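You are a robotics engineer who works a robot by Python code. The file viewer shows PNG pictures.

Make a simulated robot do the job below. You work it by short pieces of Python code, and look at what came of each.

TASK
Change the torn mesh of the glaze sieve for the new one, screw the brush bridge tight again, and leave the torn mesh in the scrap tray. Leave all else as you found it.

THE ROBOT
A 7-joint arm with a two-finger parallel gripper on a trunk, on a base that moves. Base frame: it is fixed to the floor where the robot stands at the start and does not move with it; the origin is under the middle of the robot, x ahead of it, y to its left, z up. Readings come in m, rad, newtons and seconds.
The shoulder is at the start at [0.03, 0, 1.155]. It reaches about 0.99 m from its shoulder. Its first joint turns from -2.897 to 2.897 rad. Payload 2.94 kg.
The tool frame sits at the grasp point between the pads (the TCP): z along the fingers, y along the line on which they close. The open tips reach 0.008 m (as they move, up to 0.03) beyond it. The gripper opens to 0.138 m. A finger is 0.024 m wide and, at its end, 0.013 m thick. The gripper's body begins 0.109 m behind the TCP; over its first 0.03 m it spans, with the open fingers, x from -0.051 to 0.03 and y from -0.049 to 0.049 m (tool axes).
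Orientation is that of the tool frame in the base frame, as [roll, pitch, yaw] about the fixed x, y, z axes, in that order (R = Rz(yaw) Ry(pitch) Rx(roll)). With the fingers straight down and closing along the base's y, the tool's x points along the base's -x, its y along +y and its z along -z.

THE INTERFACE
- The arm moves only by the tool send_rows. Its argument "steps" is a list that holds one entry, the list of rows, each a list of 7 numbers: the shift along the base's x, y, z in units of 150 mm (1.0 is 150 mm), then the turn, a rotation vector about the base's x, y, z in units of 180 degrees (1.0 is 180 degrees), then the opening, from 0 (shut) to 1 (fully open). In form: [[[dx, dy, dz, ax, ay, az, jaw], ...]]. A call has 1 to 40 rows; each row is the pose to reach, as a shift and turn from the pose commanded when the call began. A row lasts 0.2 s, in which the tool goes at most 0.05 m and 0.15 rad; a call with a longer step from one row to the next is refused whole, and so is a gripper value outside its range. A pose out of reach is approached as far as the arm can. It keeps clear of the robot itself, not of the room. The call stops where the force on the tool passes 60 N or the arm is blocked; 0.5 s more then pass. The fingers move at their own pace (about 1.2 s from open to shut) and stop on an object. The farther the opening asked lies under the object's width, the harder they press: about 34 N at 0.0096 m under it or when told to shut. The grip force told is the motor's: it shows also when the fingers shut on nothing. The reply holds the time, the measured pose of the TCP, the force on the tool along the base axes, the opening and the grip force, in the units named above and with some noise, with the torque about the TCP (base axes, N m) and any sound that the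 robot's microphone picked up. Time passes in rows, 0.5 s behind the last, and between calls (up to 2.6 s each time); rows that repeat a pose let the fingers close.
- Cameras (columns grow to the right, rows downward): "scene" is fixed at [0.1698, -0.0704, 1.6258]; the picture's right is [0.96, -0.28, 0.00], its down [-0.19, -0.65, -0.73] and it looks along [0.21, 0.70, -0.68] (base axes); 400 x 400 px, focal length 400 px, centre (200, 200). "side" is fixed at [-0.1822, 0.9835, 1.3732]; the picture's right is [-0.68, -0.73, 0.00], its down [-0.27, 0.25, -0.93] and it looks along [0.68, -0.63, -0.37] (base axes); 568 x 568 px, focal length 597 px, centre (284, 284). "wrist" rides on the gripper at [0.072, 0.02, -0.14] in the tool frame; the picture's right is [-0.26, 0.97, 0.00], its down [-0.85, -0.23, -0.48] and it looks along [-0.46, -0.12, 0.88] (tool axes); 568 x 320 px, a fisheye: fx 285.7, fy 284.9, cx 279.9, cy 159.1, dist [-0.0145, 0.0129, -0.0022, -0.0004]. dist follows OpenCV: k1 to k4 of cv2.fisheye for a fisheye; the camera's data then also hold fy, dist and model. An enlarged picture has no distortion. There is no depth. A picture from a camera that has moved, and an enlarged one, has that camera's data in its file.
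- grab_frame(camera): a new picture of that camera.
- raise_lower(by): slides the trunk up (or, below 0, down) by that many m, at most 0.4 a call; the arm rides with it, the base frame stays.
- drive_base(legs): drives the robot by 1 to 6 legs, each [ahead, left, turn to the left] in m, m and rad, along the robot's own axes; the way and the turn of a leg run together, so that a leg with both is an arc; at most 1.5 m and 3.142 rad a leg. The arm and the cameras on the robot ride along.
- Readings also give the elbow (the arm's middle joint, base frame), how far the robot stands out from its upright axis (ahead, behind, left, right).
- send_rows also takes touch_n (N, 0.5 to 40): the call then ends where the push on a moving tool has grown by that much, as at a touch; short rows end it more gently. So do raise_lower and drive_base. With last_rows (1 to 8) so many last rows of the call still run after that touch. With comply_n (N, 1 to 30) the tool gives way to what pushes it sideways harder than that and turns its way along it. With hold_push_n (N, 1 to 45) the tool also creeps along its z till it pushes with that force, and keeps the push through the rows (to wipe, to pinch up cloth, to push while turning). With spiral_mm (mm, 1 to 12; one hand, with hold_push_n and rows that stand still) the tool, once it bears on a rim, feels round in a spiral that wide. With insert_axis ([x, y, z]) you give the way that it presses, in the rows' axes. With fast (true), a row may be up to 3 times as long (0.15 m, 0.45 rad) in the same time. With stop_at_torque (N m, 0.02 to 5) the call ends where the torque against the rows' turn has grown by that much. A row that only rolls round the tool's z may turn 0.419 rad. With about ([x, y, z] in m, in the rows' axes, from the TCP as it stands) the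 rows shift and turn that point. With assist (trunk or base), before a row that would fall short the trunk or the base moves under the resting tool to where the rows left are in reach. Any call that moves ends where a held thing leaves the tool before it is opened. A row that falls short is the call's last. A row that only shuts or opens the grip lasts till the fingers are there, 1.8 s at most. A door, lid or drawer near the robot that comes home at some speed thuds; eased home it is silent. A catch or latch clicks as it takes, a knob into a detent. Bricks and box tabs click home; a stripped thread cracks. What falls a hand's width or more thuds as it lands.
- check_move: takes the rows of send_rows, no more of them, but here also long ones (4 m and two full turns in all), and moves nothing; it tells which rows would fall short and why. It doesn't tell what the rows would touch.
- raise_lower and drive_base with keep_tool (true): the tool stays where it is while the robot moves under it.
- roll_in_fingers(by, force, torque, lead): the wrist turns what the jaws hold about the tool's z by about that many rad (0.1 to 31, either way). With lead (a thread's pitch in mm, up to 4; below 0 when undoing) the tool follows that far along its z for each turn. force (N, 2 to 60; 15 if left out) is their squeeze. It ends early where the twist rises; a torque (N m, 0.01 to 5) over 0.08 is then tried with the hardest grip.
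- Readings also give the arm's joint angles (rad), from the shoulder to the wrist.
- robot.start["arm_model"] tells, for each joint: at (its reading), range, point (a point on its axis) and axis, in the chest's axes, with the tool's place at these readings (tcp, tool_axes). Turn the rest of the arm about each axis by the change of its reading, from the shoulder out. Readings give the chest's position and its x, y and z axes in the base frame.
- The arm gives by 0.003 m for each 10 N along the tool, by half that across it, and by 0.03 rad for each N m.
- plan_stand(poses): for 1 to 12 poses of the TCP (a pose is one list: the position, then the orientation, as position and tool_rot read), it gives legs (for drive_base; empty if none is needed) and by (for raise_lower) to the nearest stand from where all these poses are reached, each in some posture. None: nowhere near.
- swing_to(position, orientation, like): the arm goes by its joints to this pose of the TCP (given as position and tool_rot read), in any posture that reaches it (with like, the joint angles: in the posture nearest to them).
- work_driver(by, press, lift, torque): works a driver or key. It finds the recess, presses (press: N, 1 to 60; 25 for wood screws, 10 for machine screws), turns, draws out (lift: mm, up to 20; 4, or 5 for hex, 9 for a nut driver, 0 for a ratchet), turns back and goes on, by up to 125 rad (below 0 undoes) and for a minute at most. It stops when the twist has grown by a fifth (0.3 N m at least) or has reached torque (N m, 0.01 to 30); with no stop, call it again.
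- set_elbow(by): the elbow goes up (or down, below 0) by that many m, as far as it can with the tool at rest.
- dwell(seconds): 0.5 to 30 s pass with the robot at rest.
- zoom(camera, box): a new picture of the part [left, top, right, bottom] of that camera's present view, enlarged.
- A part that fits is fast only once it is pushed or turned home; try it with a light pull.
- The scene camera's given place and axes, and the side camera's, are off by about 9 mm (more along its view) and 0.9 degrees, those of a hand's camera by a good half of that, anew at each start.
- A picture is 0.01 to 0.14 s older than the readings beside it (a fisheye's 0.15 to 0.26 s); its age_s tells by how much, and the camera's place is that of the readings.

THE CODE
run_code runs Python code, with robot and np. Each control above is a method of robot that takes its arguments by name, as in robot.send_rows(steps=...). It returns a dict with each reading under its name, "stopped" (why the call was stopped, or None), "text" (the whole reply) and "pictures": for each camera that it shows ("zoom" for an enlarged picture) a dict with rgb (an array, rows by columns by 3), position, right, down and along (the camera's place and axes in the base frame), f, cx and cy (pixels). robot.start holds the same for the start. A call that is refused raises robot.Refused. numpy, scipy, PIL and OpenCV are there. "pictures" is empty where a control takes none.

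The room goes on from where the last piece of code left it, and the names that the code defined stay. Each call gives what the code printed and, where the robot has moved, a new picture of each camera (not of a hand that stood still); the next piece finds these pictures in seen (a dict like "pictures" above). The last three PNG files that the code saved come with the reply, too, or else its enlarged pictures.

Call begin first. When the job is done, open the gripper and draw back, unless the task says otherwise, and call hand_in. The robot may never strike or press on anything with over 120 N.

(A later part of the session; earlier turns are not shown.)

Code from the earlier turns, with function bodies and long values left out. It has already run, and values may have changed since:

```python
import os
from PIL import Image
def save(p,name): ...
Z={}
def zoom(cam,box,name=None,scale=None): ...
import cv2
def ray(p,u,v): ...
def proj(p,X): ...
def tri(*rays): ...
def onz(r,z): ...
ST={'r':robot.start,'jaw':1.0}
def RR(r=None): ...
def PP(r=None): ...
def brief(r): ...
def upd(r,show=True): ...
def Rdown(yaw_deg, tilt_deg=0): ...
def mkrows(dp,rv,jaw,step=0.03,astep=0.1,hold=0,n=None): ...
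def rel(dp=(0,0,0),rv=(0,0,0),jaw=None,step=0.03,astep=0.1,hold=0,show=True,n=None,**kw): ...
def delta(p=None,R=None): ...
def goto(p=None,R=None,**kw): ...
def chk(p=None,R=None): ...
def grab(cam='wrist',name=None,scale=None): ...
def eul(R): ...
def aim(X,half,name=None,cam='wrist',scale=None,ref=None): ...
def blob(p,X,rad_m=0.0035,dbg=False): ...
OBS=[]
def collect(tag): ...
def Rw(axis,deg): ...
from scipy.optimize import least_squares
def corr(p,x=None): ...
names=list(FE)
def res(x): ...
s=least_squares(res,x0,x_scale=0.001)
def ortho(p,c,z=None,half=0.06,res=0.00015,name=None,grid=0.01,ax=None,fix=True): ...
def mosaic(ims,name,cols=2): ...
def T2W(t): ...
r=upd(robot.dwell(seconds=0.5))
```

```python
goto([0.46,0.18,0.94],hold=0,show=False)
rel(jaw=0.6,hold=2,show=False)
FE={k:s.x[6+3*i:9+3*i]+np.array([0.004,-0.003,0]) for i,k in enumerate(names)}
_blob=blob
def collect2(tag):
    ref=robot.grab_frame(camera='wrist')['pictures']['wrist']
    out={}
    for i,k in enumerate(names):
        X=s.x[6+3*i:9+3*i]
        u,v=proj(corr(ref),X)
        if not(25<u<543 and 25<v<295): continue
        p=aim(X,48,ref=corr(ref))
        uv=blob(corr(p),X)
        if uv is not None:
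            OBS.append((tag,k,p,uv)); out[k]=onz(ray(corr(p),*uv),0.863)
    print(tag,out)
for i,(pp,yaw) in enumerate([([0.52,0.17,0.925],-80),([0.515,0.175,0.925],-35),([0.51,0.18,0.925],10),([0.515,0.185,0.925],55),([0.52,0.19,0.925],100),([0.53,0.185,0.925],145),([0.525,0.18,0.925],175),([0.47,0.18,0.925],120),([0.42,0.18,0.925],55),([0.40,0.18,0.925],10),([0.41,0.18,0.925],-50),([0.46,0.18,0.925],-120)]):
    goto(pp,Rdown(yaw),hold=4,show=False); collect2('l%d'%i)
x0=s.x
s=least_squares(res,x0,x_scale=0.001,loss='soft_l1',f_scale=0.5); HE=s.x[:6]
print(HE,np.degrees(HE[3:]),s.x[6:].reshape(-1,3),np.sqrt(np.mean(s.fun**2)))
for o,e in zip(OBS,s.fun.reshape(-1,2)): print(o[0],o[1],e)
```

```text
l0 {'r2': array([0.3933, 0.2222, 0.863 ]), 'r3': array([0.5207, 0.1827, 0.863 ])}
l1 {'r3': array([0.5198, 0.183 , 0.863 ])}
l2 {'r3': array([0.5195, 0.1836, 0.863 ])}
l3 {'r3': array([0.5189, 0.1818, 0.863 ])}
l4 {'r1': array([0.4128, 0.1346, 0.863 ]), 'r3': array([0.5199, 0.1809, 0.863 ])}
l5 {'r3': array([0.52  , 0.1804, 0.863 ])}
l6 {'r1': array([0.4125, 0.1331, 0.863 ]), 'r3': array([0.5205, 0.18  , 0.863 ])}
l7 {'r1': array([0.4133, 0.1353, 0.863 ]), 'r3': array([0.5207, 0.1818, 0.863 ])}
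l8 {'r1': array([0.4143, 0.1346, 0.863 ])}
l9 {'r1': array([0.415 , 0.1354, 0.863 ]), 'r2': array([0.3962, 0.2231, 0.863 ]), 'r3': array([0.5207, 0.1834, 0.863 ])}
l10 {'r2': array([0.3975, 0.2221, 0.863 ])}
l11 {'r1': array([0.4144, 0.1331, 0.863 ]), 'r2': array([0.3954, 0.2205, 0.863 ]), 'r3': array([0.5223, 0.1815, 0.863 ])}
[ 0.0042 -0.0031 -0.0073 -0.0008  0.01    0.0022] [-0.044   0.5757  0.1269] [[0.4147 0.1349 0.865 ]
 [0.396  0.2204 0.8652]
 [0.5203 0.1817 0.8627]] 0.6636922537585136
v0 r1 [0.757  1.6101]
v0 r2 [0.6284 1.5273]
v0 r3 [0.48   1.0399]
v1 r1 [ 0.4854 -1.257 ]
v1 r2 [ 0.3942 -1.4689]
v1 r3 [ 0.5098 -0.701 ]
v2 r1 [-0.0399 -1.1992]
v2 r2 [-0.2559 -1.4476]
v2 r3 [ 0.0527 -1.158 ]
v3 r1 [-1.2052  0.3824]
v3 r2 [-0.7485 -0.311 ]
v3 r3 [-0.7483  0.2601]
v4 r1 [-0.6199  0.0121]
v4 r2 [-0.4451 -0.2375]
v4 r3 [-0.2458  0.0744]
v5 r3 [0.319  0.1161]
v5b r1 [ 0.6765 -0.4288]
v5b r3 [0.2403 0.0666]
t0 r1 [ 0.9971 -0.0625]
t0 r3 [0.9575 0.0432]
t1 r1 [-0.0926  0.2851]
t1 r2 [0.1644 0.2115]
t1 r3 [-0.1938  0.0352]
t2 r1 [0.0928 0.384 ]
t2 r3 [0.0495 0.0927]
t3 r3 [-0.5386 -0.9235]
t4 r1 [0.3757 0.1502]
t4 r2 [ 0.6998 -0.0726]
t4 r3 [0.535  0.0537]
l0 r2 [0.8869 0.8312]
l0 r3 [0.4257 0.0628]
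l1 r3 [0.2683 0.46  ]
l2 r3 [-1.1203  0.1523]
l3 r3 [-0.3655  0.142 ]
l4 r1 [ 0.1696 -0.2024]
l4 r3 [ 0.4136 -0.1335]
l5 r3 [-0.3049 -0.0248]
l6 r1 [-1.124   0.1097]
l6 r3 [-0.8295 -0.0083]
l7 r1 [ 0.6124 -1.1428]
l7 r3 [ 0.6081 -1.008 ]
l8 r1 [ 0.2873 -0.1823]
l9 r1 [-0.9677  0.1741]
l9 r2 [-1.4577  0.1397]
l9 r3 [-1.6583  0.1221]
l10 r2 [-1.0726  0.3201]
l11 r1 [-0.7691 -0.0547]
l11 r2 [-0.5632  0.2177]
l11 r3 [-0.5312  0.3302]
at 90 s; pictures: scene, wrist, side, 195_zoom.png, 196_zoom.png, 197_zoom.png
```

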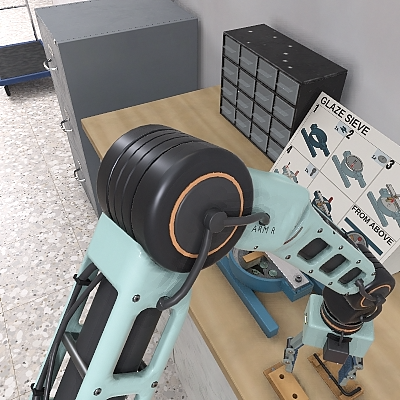

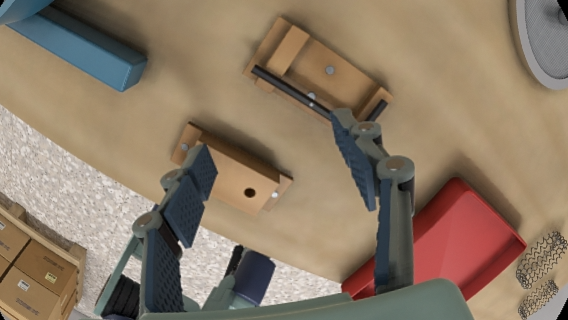

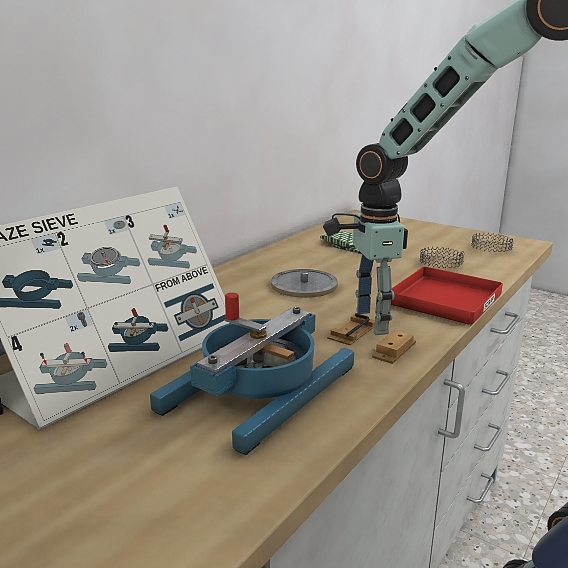

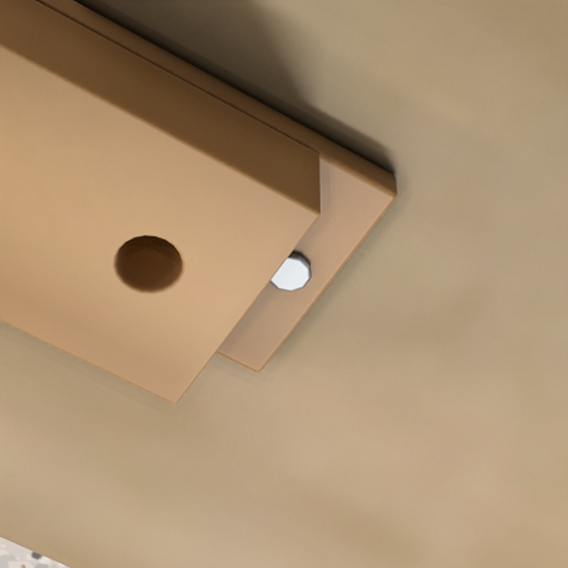

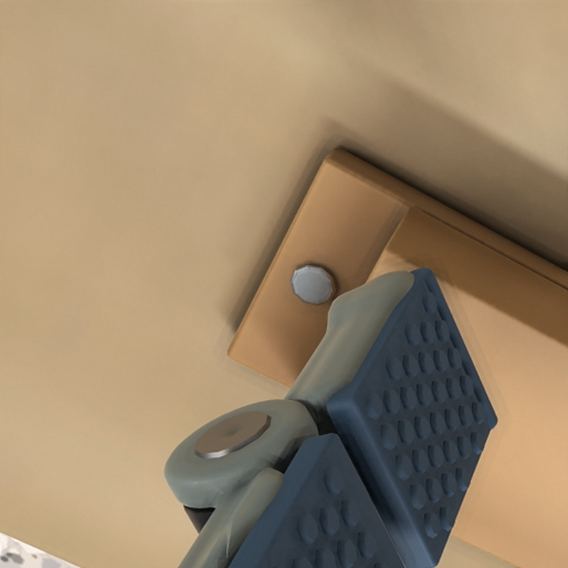

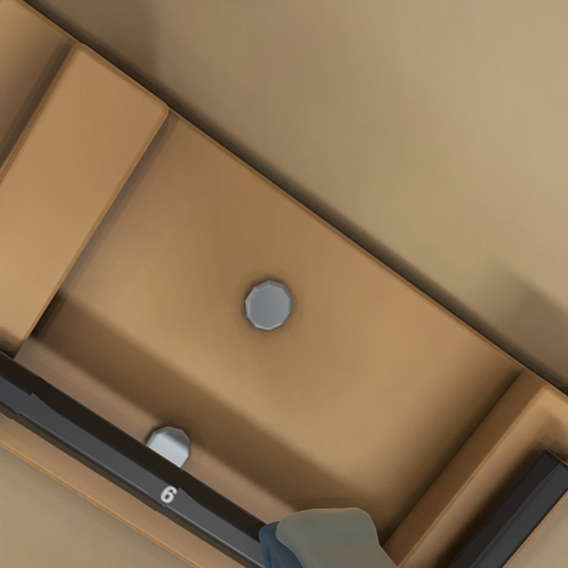

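```python
f0=Z['f0']
def toolpt(p,u,v,axis,val):
    o,d=ray(corr(p),u,v); o=p['R'].T@(o-p['tcp']); d=p['R'].T@d
    return o+d*(val-o[axis])/d[axis]
for uv in [(473,383),(467,560),(456,605),(432,905)]:
    print(uv,toolpt(f0,uv[0]/2,uv[1]/2,0,0.0115))
# points picked in the earlier rectified mosaic (old fit) -> pixels -> new fit
HEold=np.array([0.008,-0.0048,-0.0093,-0.0063,-0.0037,0.0011])
def back(p,c,uv,res=0.0002,n=600,he=HEold):
    X=np.array(c)+(uv[0]-n/2)*res*np.array([0,-1,0])+(uv[1]-n/2)*res*np.array([-1,0,0])
    return ray(corr(p),*proj(corr(p,he),X))
kc=[0.52,0.18,0.88]; hc=[0.405,0.177,0.88]
K=lambda t:Z['c_%s_k'%t]; H=lambda t:Z['c_%s_h'%t]
print('six',tri(back(K('t4'),kc,(319,437)),back(K('v2'),kc,(318,428)),back(K('v5'),kc,(326,429)),back(K('t2'),kc,(318,440))))
print('holeA',tri(back(H('t4'),hc,(195,323)),back(H('v2'),hc,(199,320)),back(H('v5'),hc,(201,317)),back(H('t1'),hc,(198,324))))
print('holeB',tri(back(H('t4'),hc,(395,281)),back(H('v2'),hc,(398,278)),back(H('v5'),hc,(399,276)),back(H('t1'),hc,(397,281))))
print('tip',tri(back(K('t4'),kc,(90,499)),back(K('v2'),kc,(87,478)),back(K('v5'),kc,(101,484)),back(K('t2'),kc,(90,504))))
print('short',tri(back(K('t4'),kc,(502,238)),back(K('v2'),kc,(497,228)),back(K('v5'),kc,(513,230)),back(K('t2'),kc,(501,245))))
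goto([0.5,0.18,0.95],Rdown(-79),jaw=0.6,hold=3)
aim([0.5,0.18,0.877],80,'k2')
ortho(Z['k2'],[0.50,0.18,0.877],res=0.00012,name='a');
```

```text
(473, 383) [0.0115 0.0009 0.0296]
(467, 560) [ 0.0115  0.0017 -0.0041]
(456, 605) [ 0.0115  0.0011 -0.0107]
(432, 905) [ 0.0115  0.0013 -0.0457]
six (array([0.4941, 0.1758, 0.8784]), [0.0003055279319263051, 0.0004978900367389199, 0.0004733373077661249, 0.0004260208318243379])
holeA (array([0.4013, 0.1968, 0.8811]), [0.000450827377503201, 0.0005644427355888471, 0.0009396629210213888, 0.0004532067205343578])
holeB (array([0.4098, 0.1575, 0.881 ]), [0.0005024529426959498, 0.00049443248106047, 0.0008470250390614814, 0.0003100306895136241])
tip (array([0.4838, 0.2221, 0.8755]), [0.00018196966437062392, 0.0005764991912396294, 9.984332978821838e-05, 0.00046383610438944996])
short (array([0.535 , 0.1392, 0.8766]), [0.00011640866736948224, 0.0003336963331783076, 0.00012953501263855048, 0.00048449270131758126])
t 91.8 pos [0.5017 0.1795 0.9494] rot [-3.14  -0.001  1.762] F [0.0, 0.7, -0.2] T [-0.01, 0.0, 0.0] w 0.0826 gf 0.0 stop None
   q [-0.59, 0.6, -0.3, 1.744, 0.227, 0.834, 1.566] elbow [0.227, 0.1216, 1.4343]
at 92 s; pictures: scene, wrist, side, k2.png, a.png
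```

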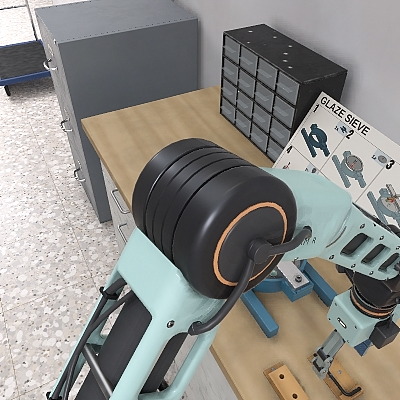

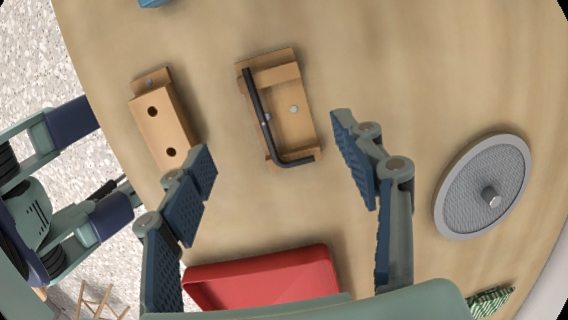

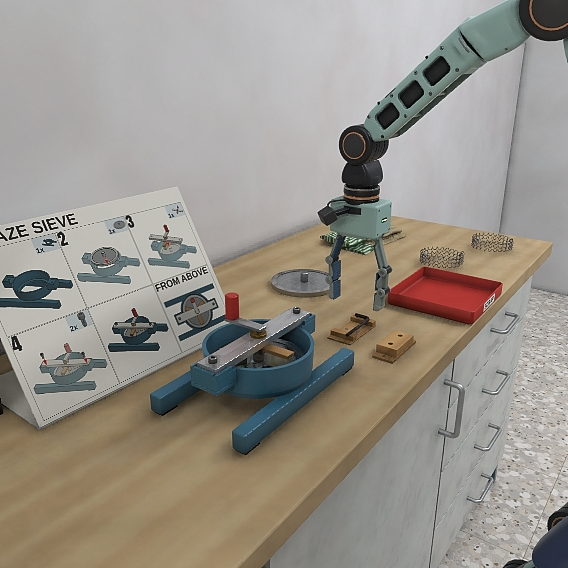

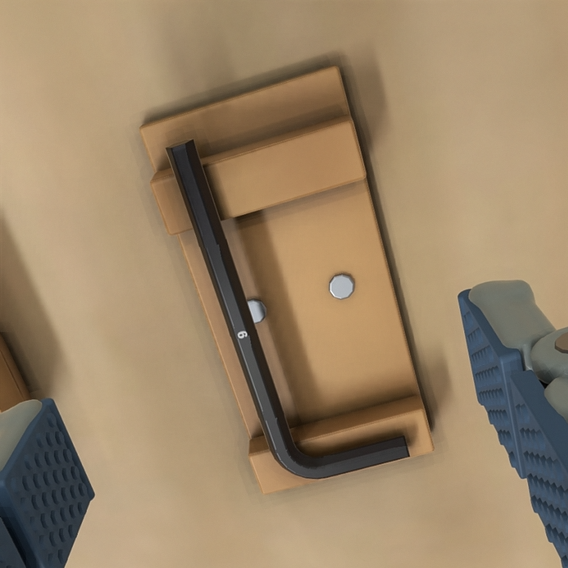

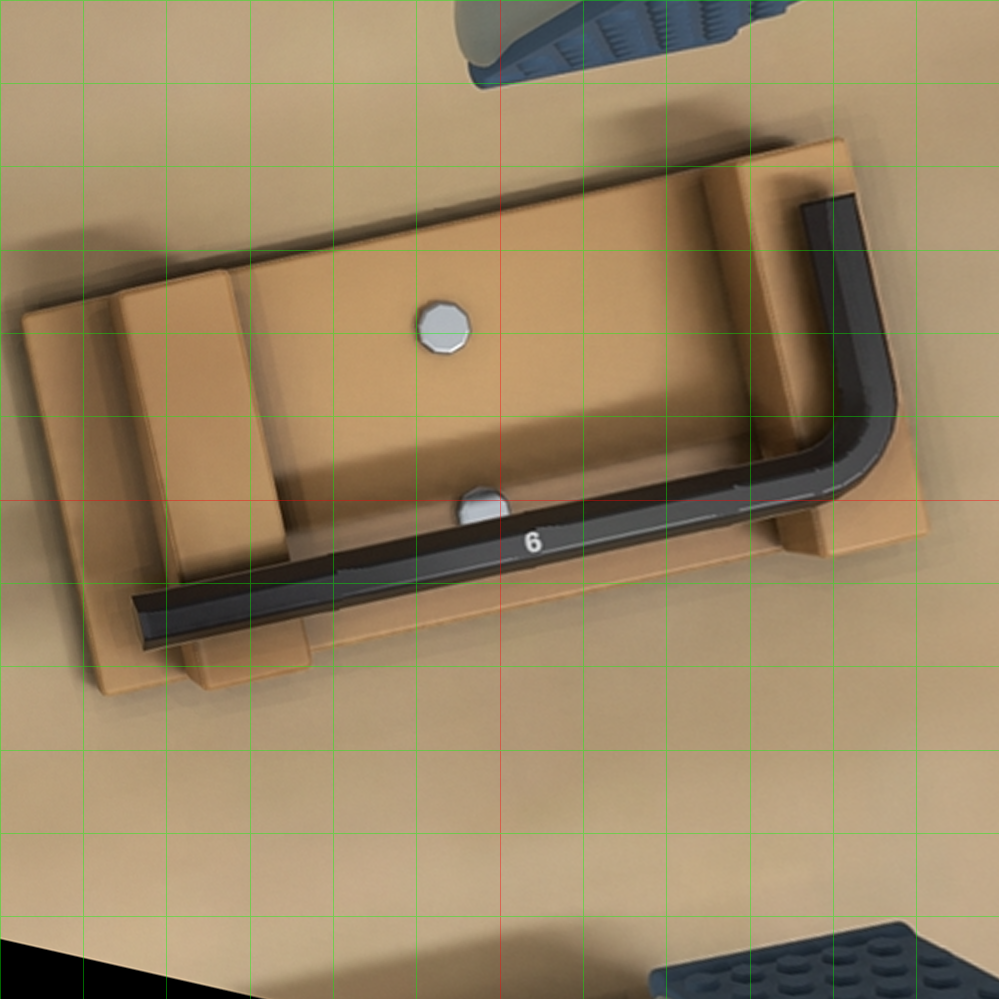

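```python
KEYTIP=np.array([0.4843,0.2223,0.8755]); KYAW=11.7
kd=np.array([-np.sin(np.radians(KYAW)),np.cos(np.radians(KYAW)),0])
G=KEYTIP-0.056*kd
Rg=Rdown(-90+KYAW,45)
Pg=G-0.0235*Rg[:,2]-0.001*Rg[:,1]
print(G,Pg)
def servo(p=None,R=None,tol=0.0005,atol=0.004,it=3,show=True,**kw):
    for i in range(it):
        dp,rv=delta(p,R)
        if np.linalg.norm(dp)<tol and np.linalg.norm(rv)<atol: break
        r=rel(dp,rv,hold=2,show=False,**kw)
        if r['stopped']: print('STOP',r['stopped']); break
    dp,rv=delta(p,R)
    if show: brief(ST['r']); print('   err mm',dp*1000,'deg',np.degrees(rv))
chk(Pg+[0,0,0.05],Rg)
goto(Pg+[0,0,0.06],Rg,jaw=0.16,hold=3)
servo(Pg+[0,0,0.025],Rg)
aim(G,70,'a',scale=1.5); aim(G+[0,0,0.02],50,'b',cam='side',scale=1.5);
```

```text
[0.4957 0.1675 0.8755] [0.498  0.151  0.8921]
every row is in reach
t 94.1 pos [0.4974 0.1507 0.9536] rot [ 3.137 -0.783  1.775] F [0.9, 0.2, -0.1] T [-0.01, 0.03, 0.02] w 0.0223 gf 0.0 stop None
   q [0.12, 0.723, 0.059, 1.759, 0.827, 1.086, 0.737] elbow [0.2928, -0.0291, 1.4017]
t 96.8 pos [0.4986 0.1515 0.9164] rot [ 3.133 -0.782  1.784] F [-0.2, -0.3, 0.5] T [-0.02, -0.04, -0.03] w 0.0223 gf 0.0 stop None
   q [0.124, 0.806, 0.068, 1.738, 0.84, 1.04, 0.688] elbow [0.3103, -0.035, 1.3792]
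   err mm [-0.5534 -0.511   0.717 ] deg [ 0.1182  0.3815 -0.1681]
at 97 s; pictures: scene, wrist, side, a.png, b.png
```

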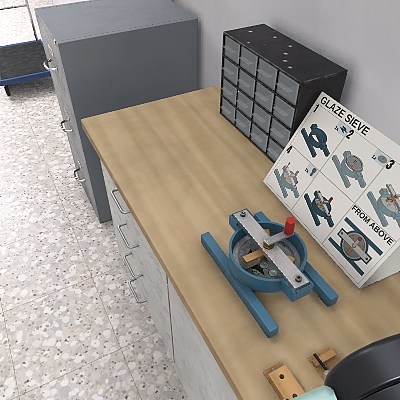

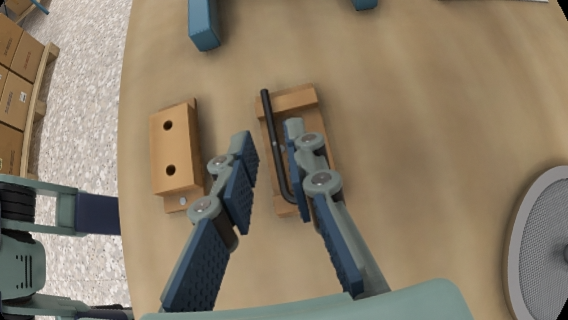

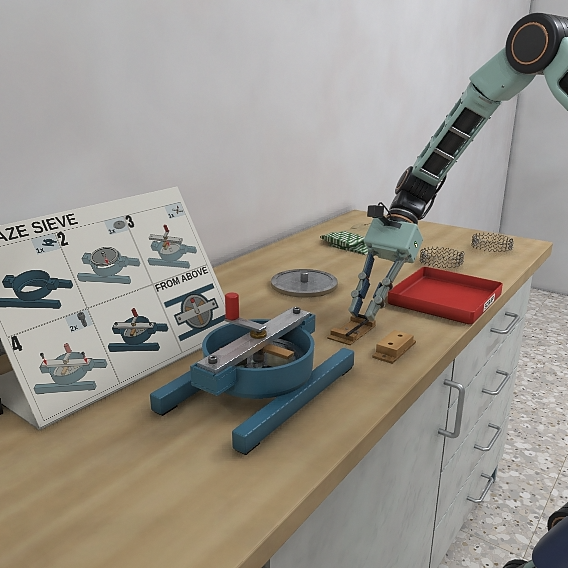

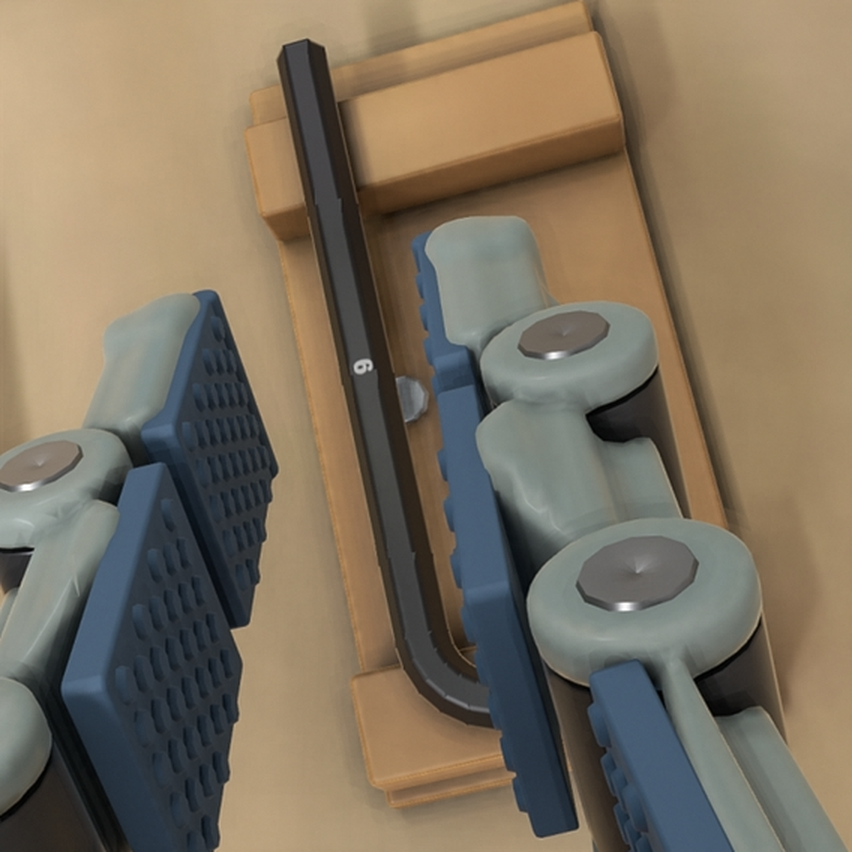

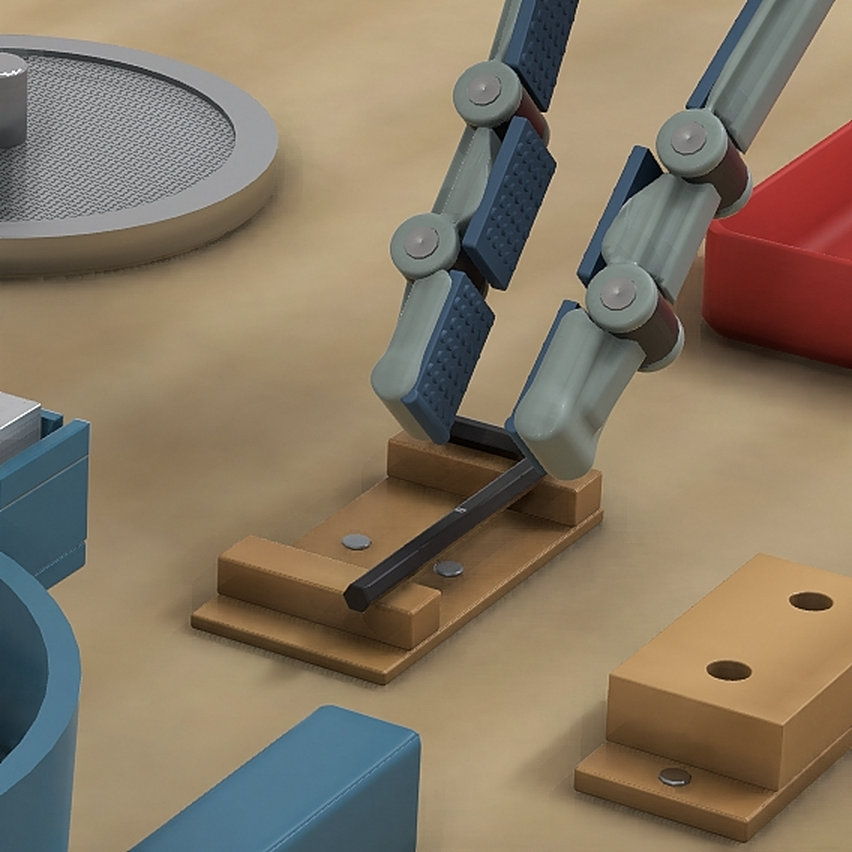

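```python
dp,_=delta(Pg+[0,0,-0.003])
r=rel(dp,step=0.001,touch_n=2.0)
p=aim(G,70,'a',scale=1.5); aim(G+[0,0,0.01],45,'b',cam='side',scale=1.5);
print(proj(corr(p),KEYTIP)*1.5,proj(corr(p),G)*1.5, RR().T@(G-PP()))
```

```text
t 103.0 pos [0.4989 0.151  0.8929] rot [ 3.133 -0.782  1.784] F [0.6, -0.4, 0.2] T [0.01, 0.01, 0.0] w 0.0223 gf 0.0 stop stopped in row 28: the force on the tool changed by as much as was asked; the commanded pose now lies on the row's line, as far along as the tool got
   q [0.129, 0.857, 0.075, 1.73, 0.85, 1.011, 0.653] elbow [0.3219, -0.0336, 1.3639]
[291.9328  44.1668] [373.4892 462.1975] [-0.0004  0.0001  0.0242]
at 103 s; pictures: scene, wrist, side, a.png, b.png
```

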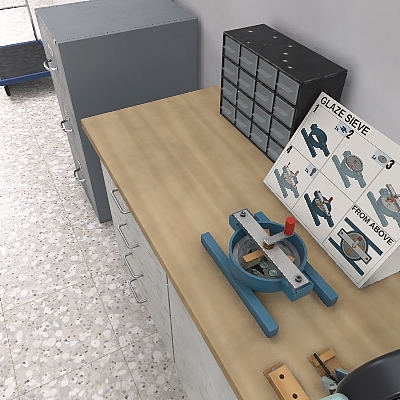

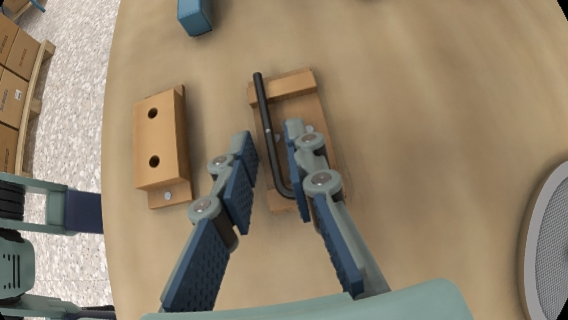

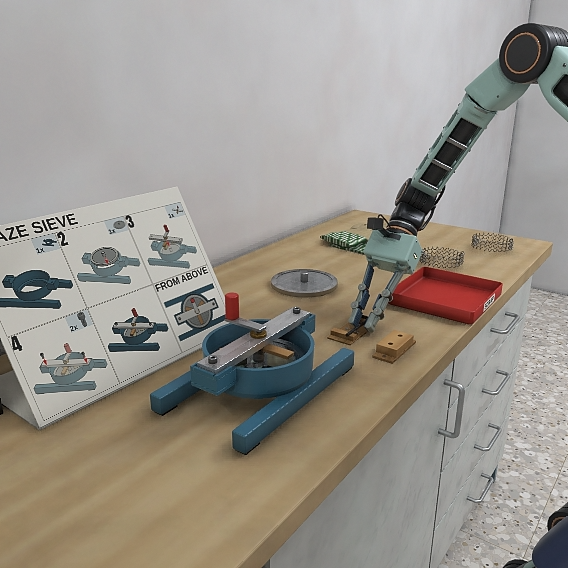

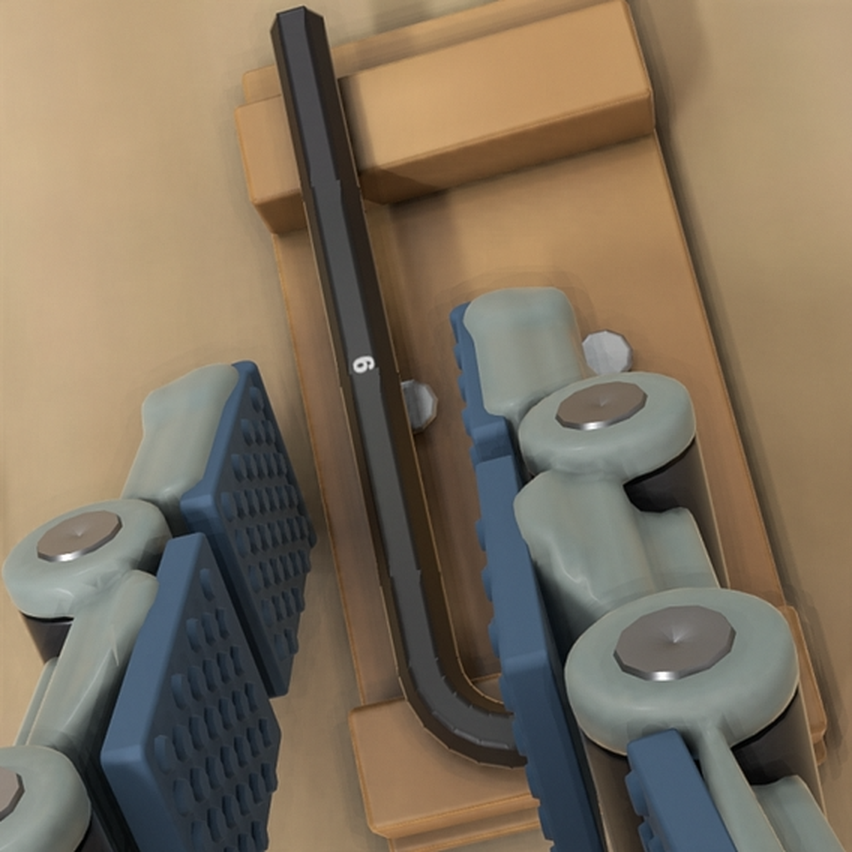

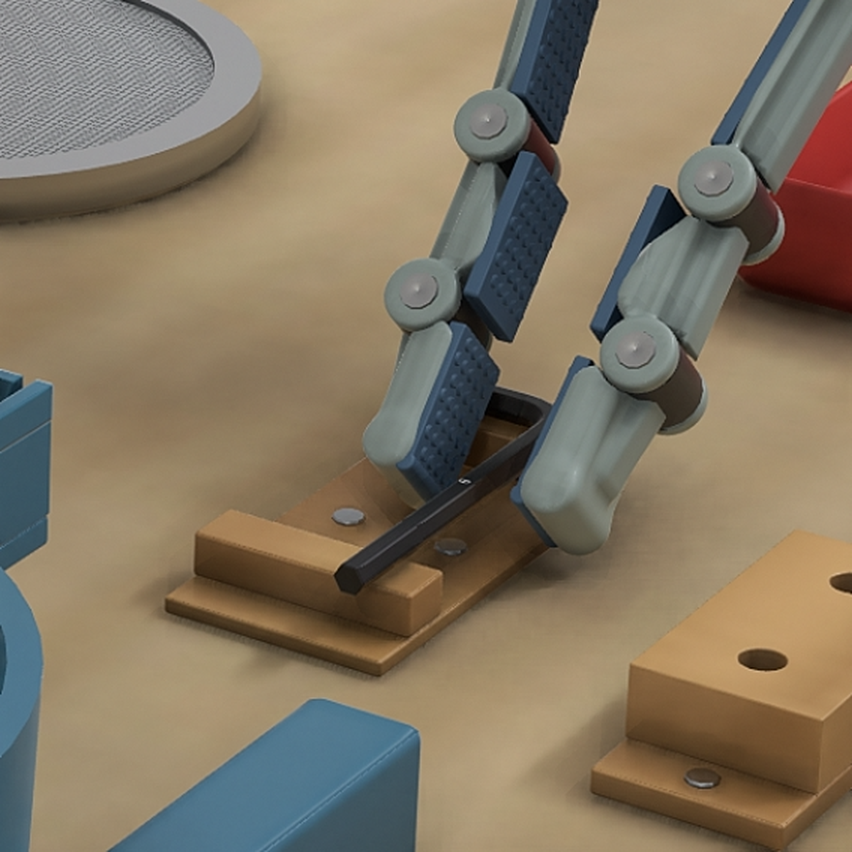

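```python
rel(np.array([0,0,0.0013])+0.0005*RR()[:,1],hold=2)
rel(jaw=0.08,hold=2)
rel(jaw=0.0,hold=4)
KEYPICK=(PP(),RR())
p=aim(G,70,'a',scale=1.5); aim(G+[0,0,0.01],45,'b',cam='side',scale=1.5);
```

```text
t 103.6 pos [0.4987 0.1516 0.8925] rot [ 3.135 -0.782  1.784] F [-0.6, 0.0, -0.6] T [-0.04, -0.02, -0.03] w 0.0223 gf 0.0 stop None
   q [0.127, 0.857, 0.075, 1.728, 0.85, 1.012, 0.656] elbow [0.3242, -0.0328, 1.3661]
t 104.6 pos [0.4988 0.1516 0.8925] rot [ 3.135 -0.782  1.782] F [-0.2, -1.1, 1.1] T [0.03, -0.02, 0.01] w 0.0112 gf 0.2 stop None
   q [0.129, 0.857, 0.075, 1.728, 0.85, 1.012, 0.656] elbow [0.3242, -0.0328, 1.3661]
t 106.2 pos [0.4988 0.1516 0.8924] rot [ 3.135 -0.782  1.782] F [1.2, 0.3, -0.4] T [-0.03, -0.03, 0.0] w 0.007 gf 33.8 stop None
   q [0.127, 0.857, 0.075, 1.728, 0.85, 1.012, 0.656] elbow [0.3242, -0.0328, 1.3661]
at 106 s; pictures: scene, wrist, side, a.png, b.png
```

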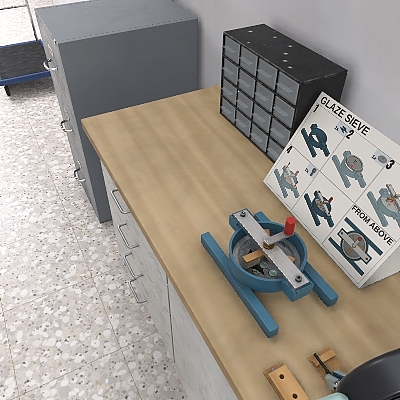

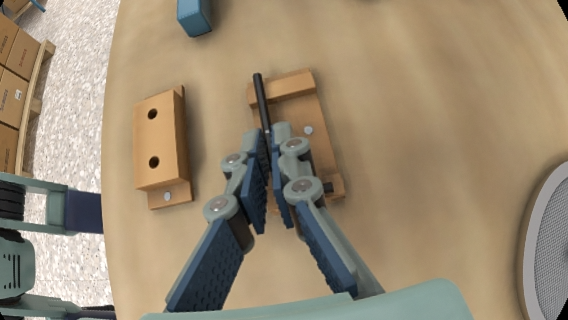

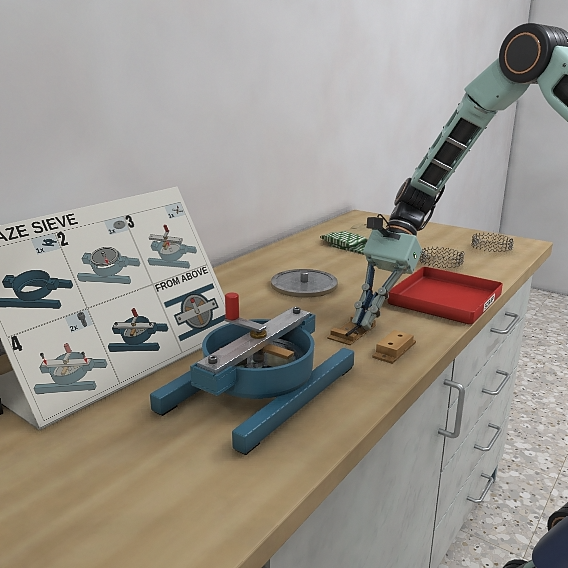

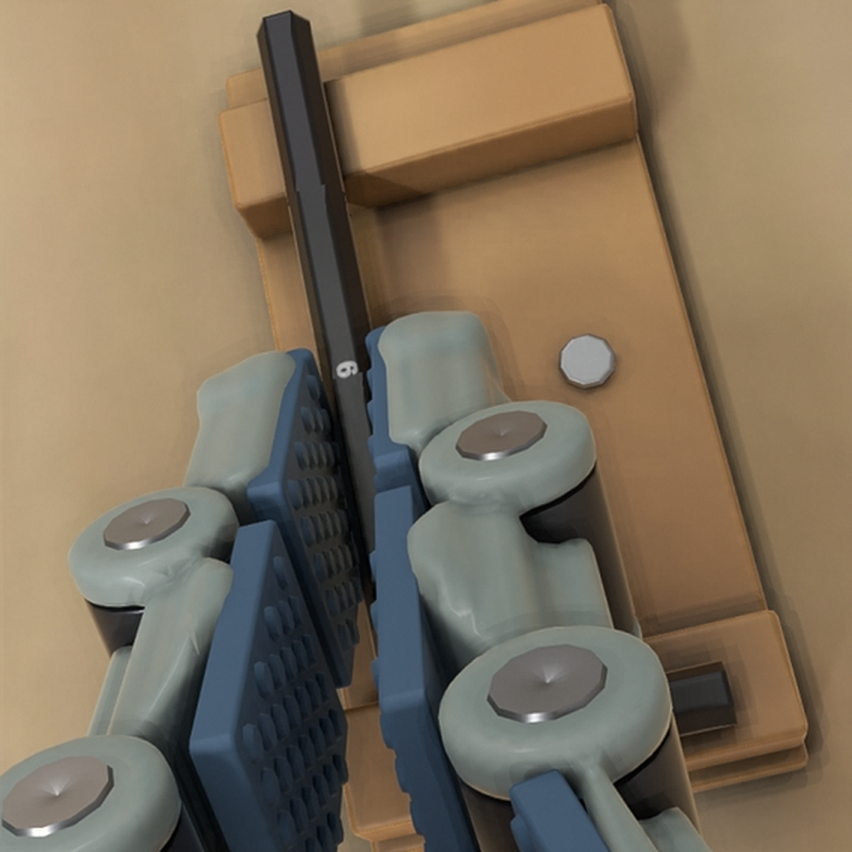

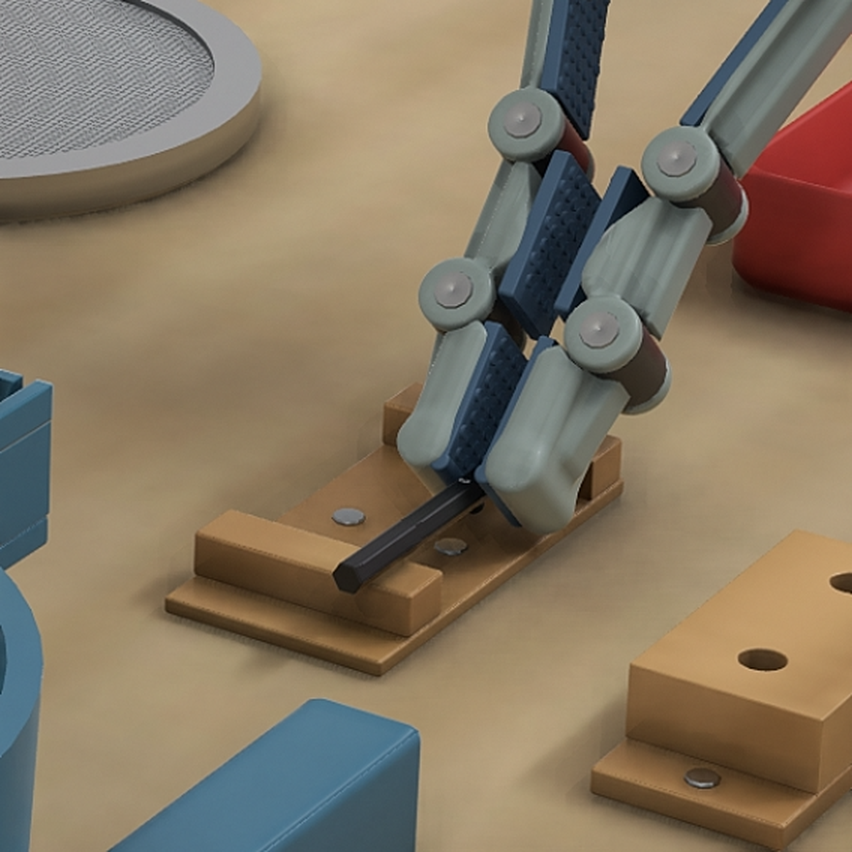

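```python
tipW=onz(ray(corr(Z['a']),283/1.5,28/1.5),0.8755); print(tipW)
tipT=RR().T@(tipW-PP()); kdT=RR().T@kd; print(tipT,kdT)
HA=np.array([0.4013,0.1968,0.881]); HB=np.array([0.4098,0.1575,0.881])
rel([0,0,0.02],step=0.005)
rel([0,0,0.08],step=0.02,hold=1)
Rs=Rdown(-55,-45)
Ps=HB+[0,0,0.05]-Rs@tipT
print(Ps,Rs@kdT)
chk(Ps+[0,0,0.02],Rs)
```

```text
[0.4837 0.225  0.8755]
[0.0413 0.0002 0.0648] [0.7095 0.0024 0.7047]
t 107.4 pos [0.4993 0.1516 0.9139] rot [ 3.133 -0.782  1.782] F [-0.2, 0.4, -0.3] T [-0.02, -0.01, 0.0] w 0.007 gf 34.3 stop None
   q [0.124, 0.81, 0.072, 1.74, 0.841, 1.035, 0.684] elbow [0.3115, -0.0317, 1.3765]
t 108.6 pos [0.4991 0.1503 0.9945] rot [ 3.141 -0.785  1.774] F [0.1, -0.1, -0.1] T [-0.01, -0.02, -0.01] w 0.007 gf 33.8 stop None
   q [0.117, 0.656, 0.056, 1.738, 0.798, 1.154, 0.81] elbow [0.2763, -0.0254, 1.4193]
[0.4001 0.171  1.006 ] [-0.      0.0041 -1.    ]
every row is in reach
at 109 s; pictures: scene, wrist, side
```

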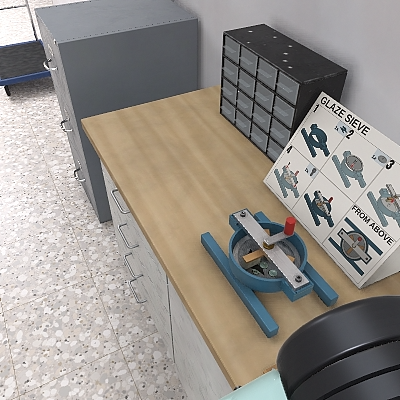

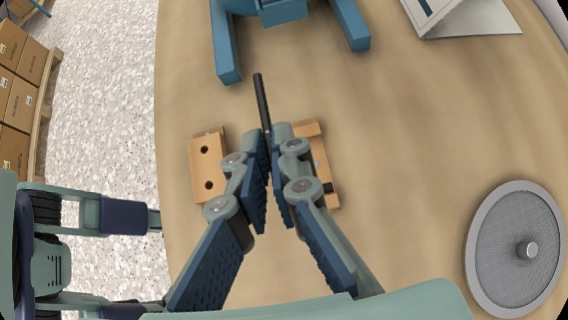

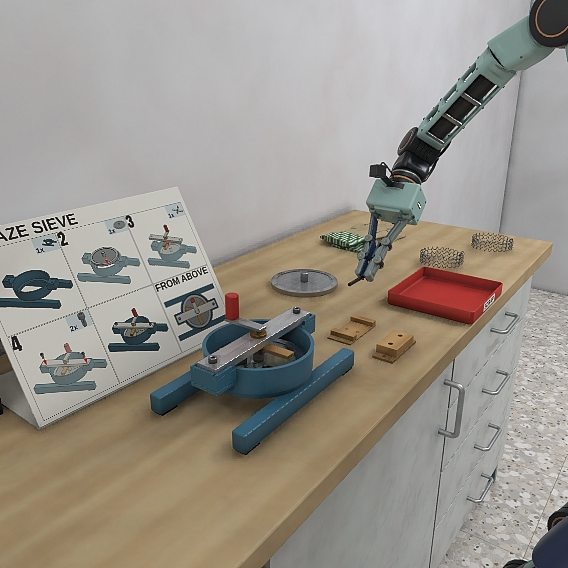

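```python
goto(Ps+[0,0,0.02],Rs,astep=0.08,hold=2)
servo(HB+[0,0,0.008]-Rs@tipT,Rs)
p=aim(T2W(tipT)+[0,0,0.01],50,'a',scale=1.5); q=aim(HB+[0,0,0.04],50,'b',cam='side',scale=1.5);
print(proj(corr(p),T2W(tipT))*1.5,proj(corr(p),HB)*1.5)
```

```text
t 112.1 pos [0.4326 0.1642 1.0139] rot [3.061 0.25  2.028] F [-0.1, 0.0, 0.4] T [-0.05, -0.05, 0.0] w 0.0 gf 25.0 stop stopped in row 16: the held thing left the tool; the commanded pose is now the measured one
   q [-0.735, 0.295, -0.218, 2.03, -0.274, 0.778, 1.82] elbow [0.136, 0.0872, 1.4898] heard: thud
t 115.4 pos [0.4007 0.1707 0.963 ] rot [-3.137  0.788  2.187] F [0.9, -0.8, -0.4] T [0.0, 0.01, -0.04] w 0.0 gf 24.1 stop None
   q [-1.173, 0.576, -0.321, 2.075, -0.761, 0.92, 2.435] elbow [0.127, 0.2033, 1.4379]
   err mm [-0.5783  0.3454  1.0053] deg [ 0.2289 -0.0661 -0.1196]
[351.6914 422.4116] [336.9442 355.9242]
at 115 s; pictures: scene, wrist, side, a.png, b.png
```

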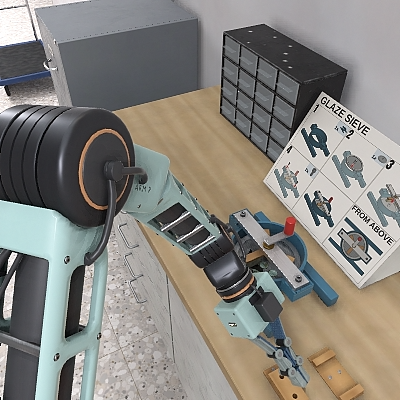

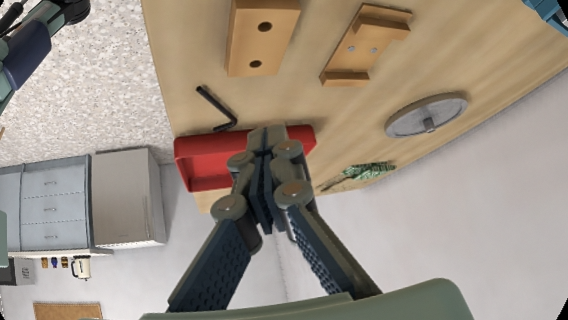

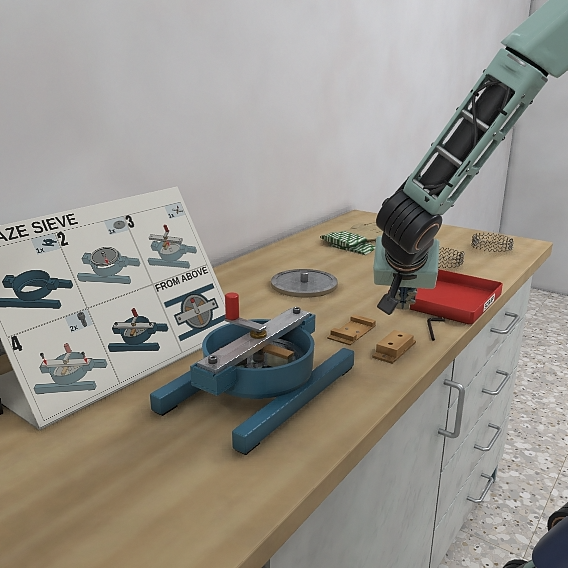

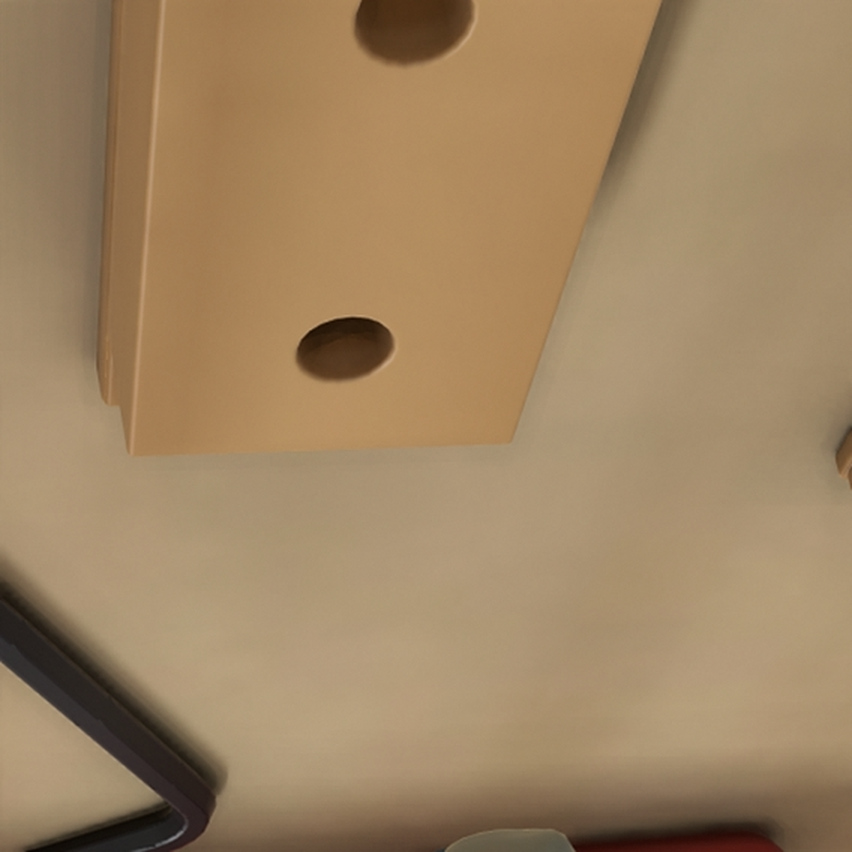

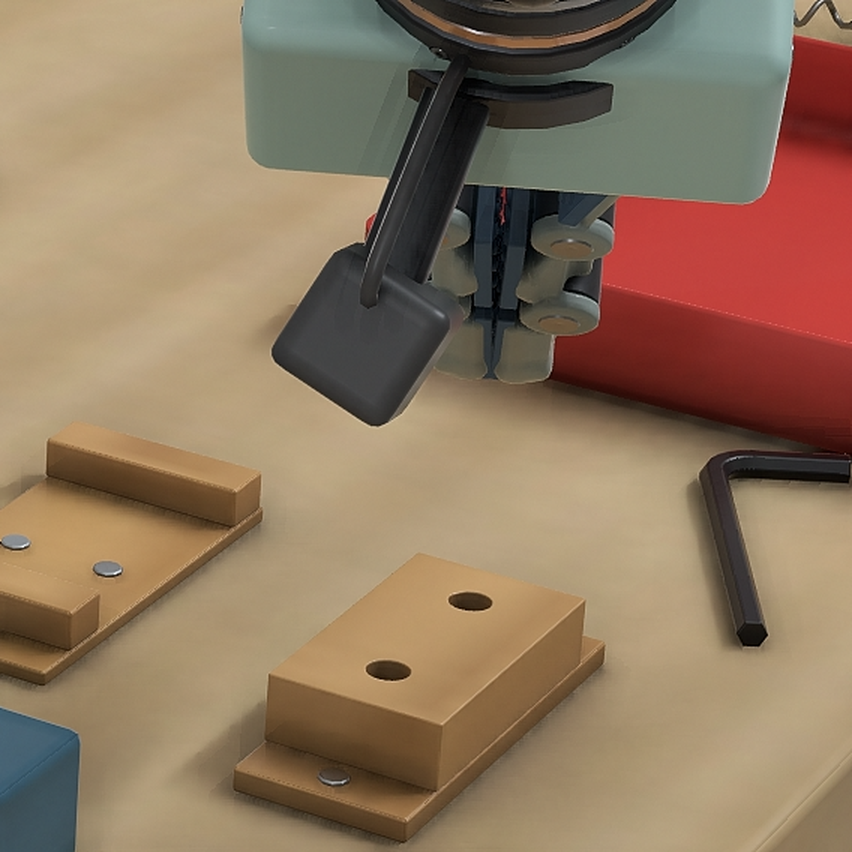

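```python
class Halt(Exception): pass
def upd(r,show=True):
    ST['r']=r
    bad=r['stopped'] and ('as much as was asked' not in r['stopped'])
    if show or bad or 'heard' in r['text']: brief(r)
    if r['stopped'] and ('left the tool' in r['stopped'] or 'blocked' in r['stopped']): raise Halt(r['stopped'])
    return r
print(sorted(os.listdir('.'))[-40:])
rel([0,0,0.04],show=False)
goto([0.39,0.10,0.97],Rdown(-60),jaw=0.5,hold=3)
p=aim([0.38,0.08,0.861],90,'k3')
ortho(p,[0.38,0.08,0.861],half=0.08,res=0.00016,name='a');
```

```text
['.link', '.mark', '.new', '.shown', 'a.png', 'b.png', 'c.png', 'f0.png', 'f1.png', 'h1.png', 'k1.png', 'k2.png', 'now.json', 'pics', 'printed.txt', 'tb_s.png', 'tb_w.png', 'tray.png', 'tt_s.png', 'w1.png', 'w1b.png', 'w1z.png']
t 118.5 pos [0.3894 0.0992 0.9701] rot [-3.135 -0.001  2.09 ] F [0.0, 0.1, 0.6] T [-0.02, 0.03, 0.01] w 0.0697 gf 0.1 stop None
   q [-0.433, 0.271, -0.178, 2.192, 0.073, 0.689, 1.257] elbow [0.1497, 0.0477, 1.4916]
at 119 s; pictures: scene, wrist, side, k3.png, a.png
```

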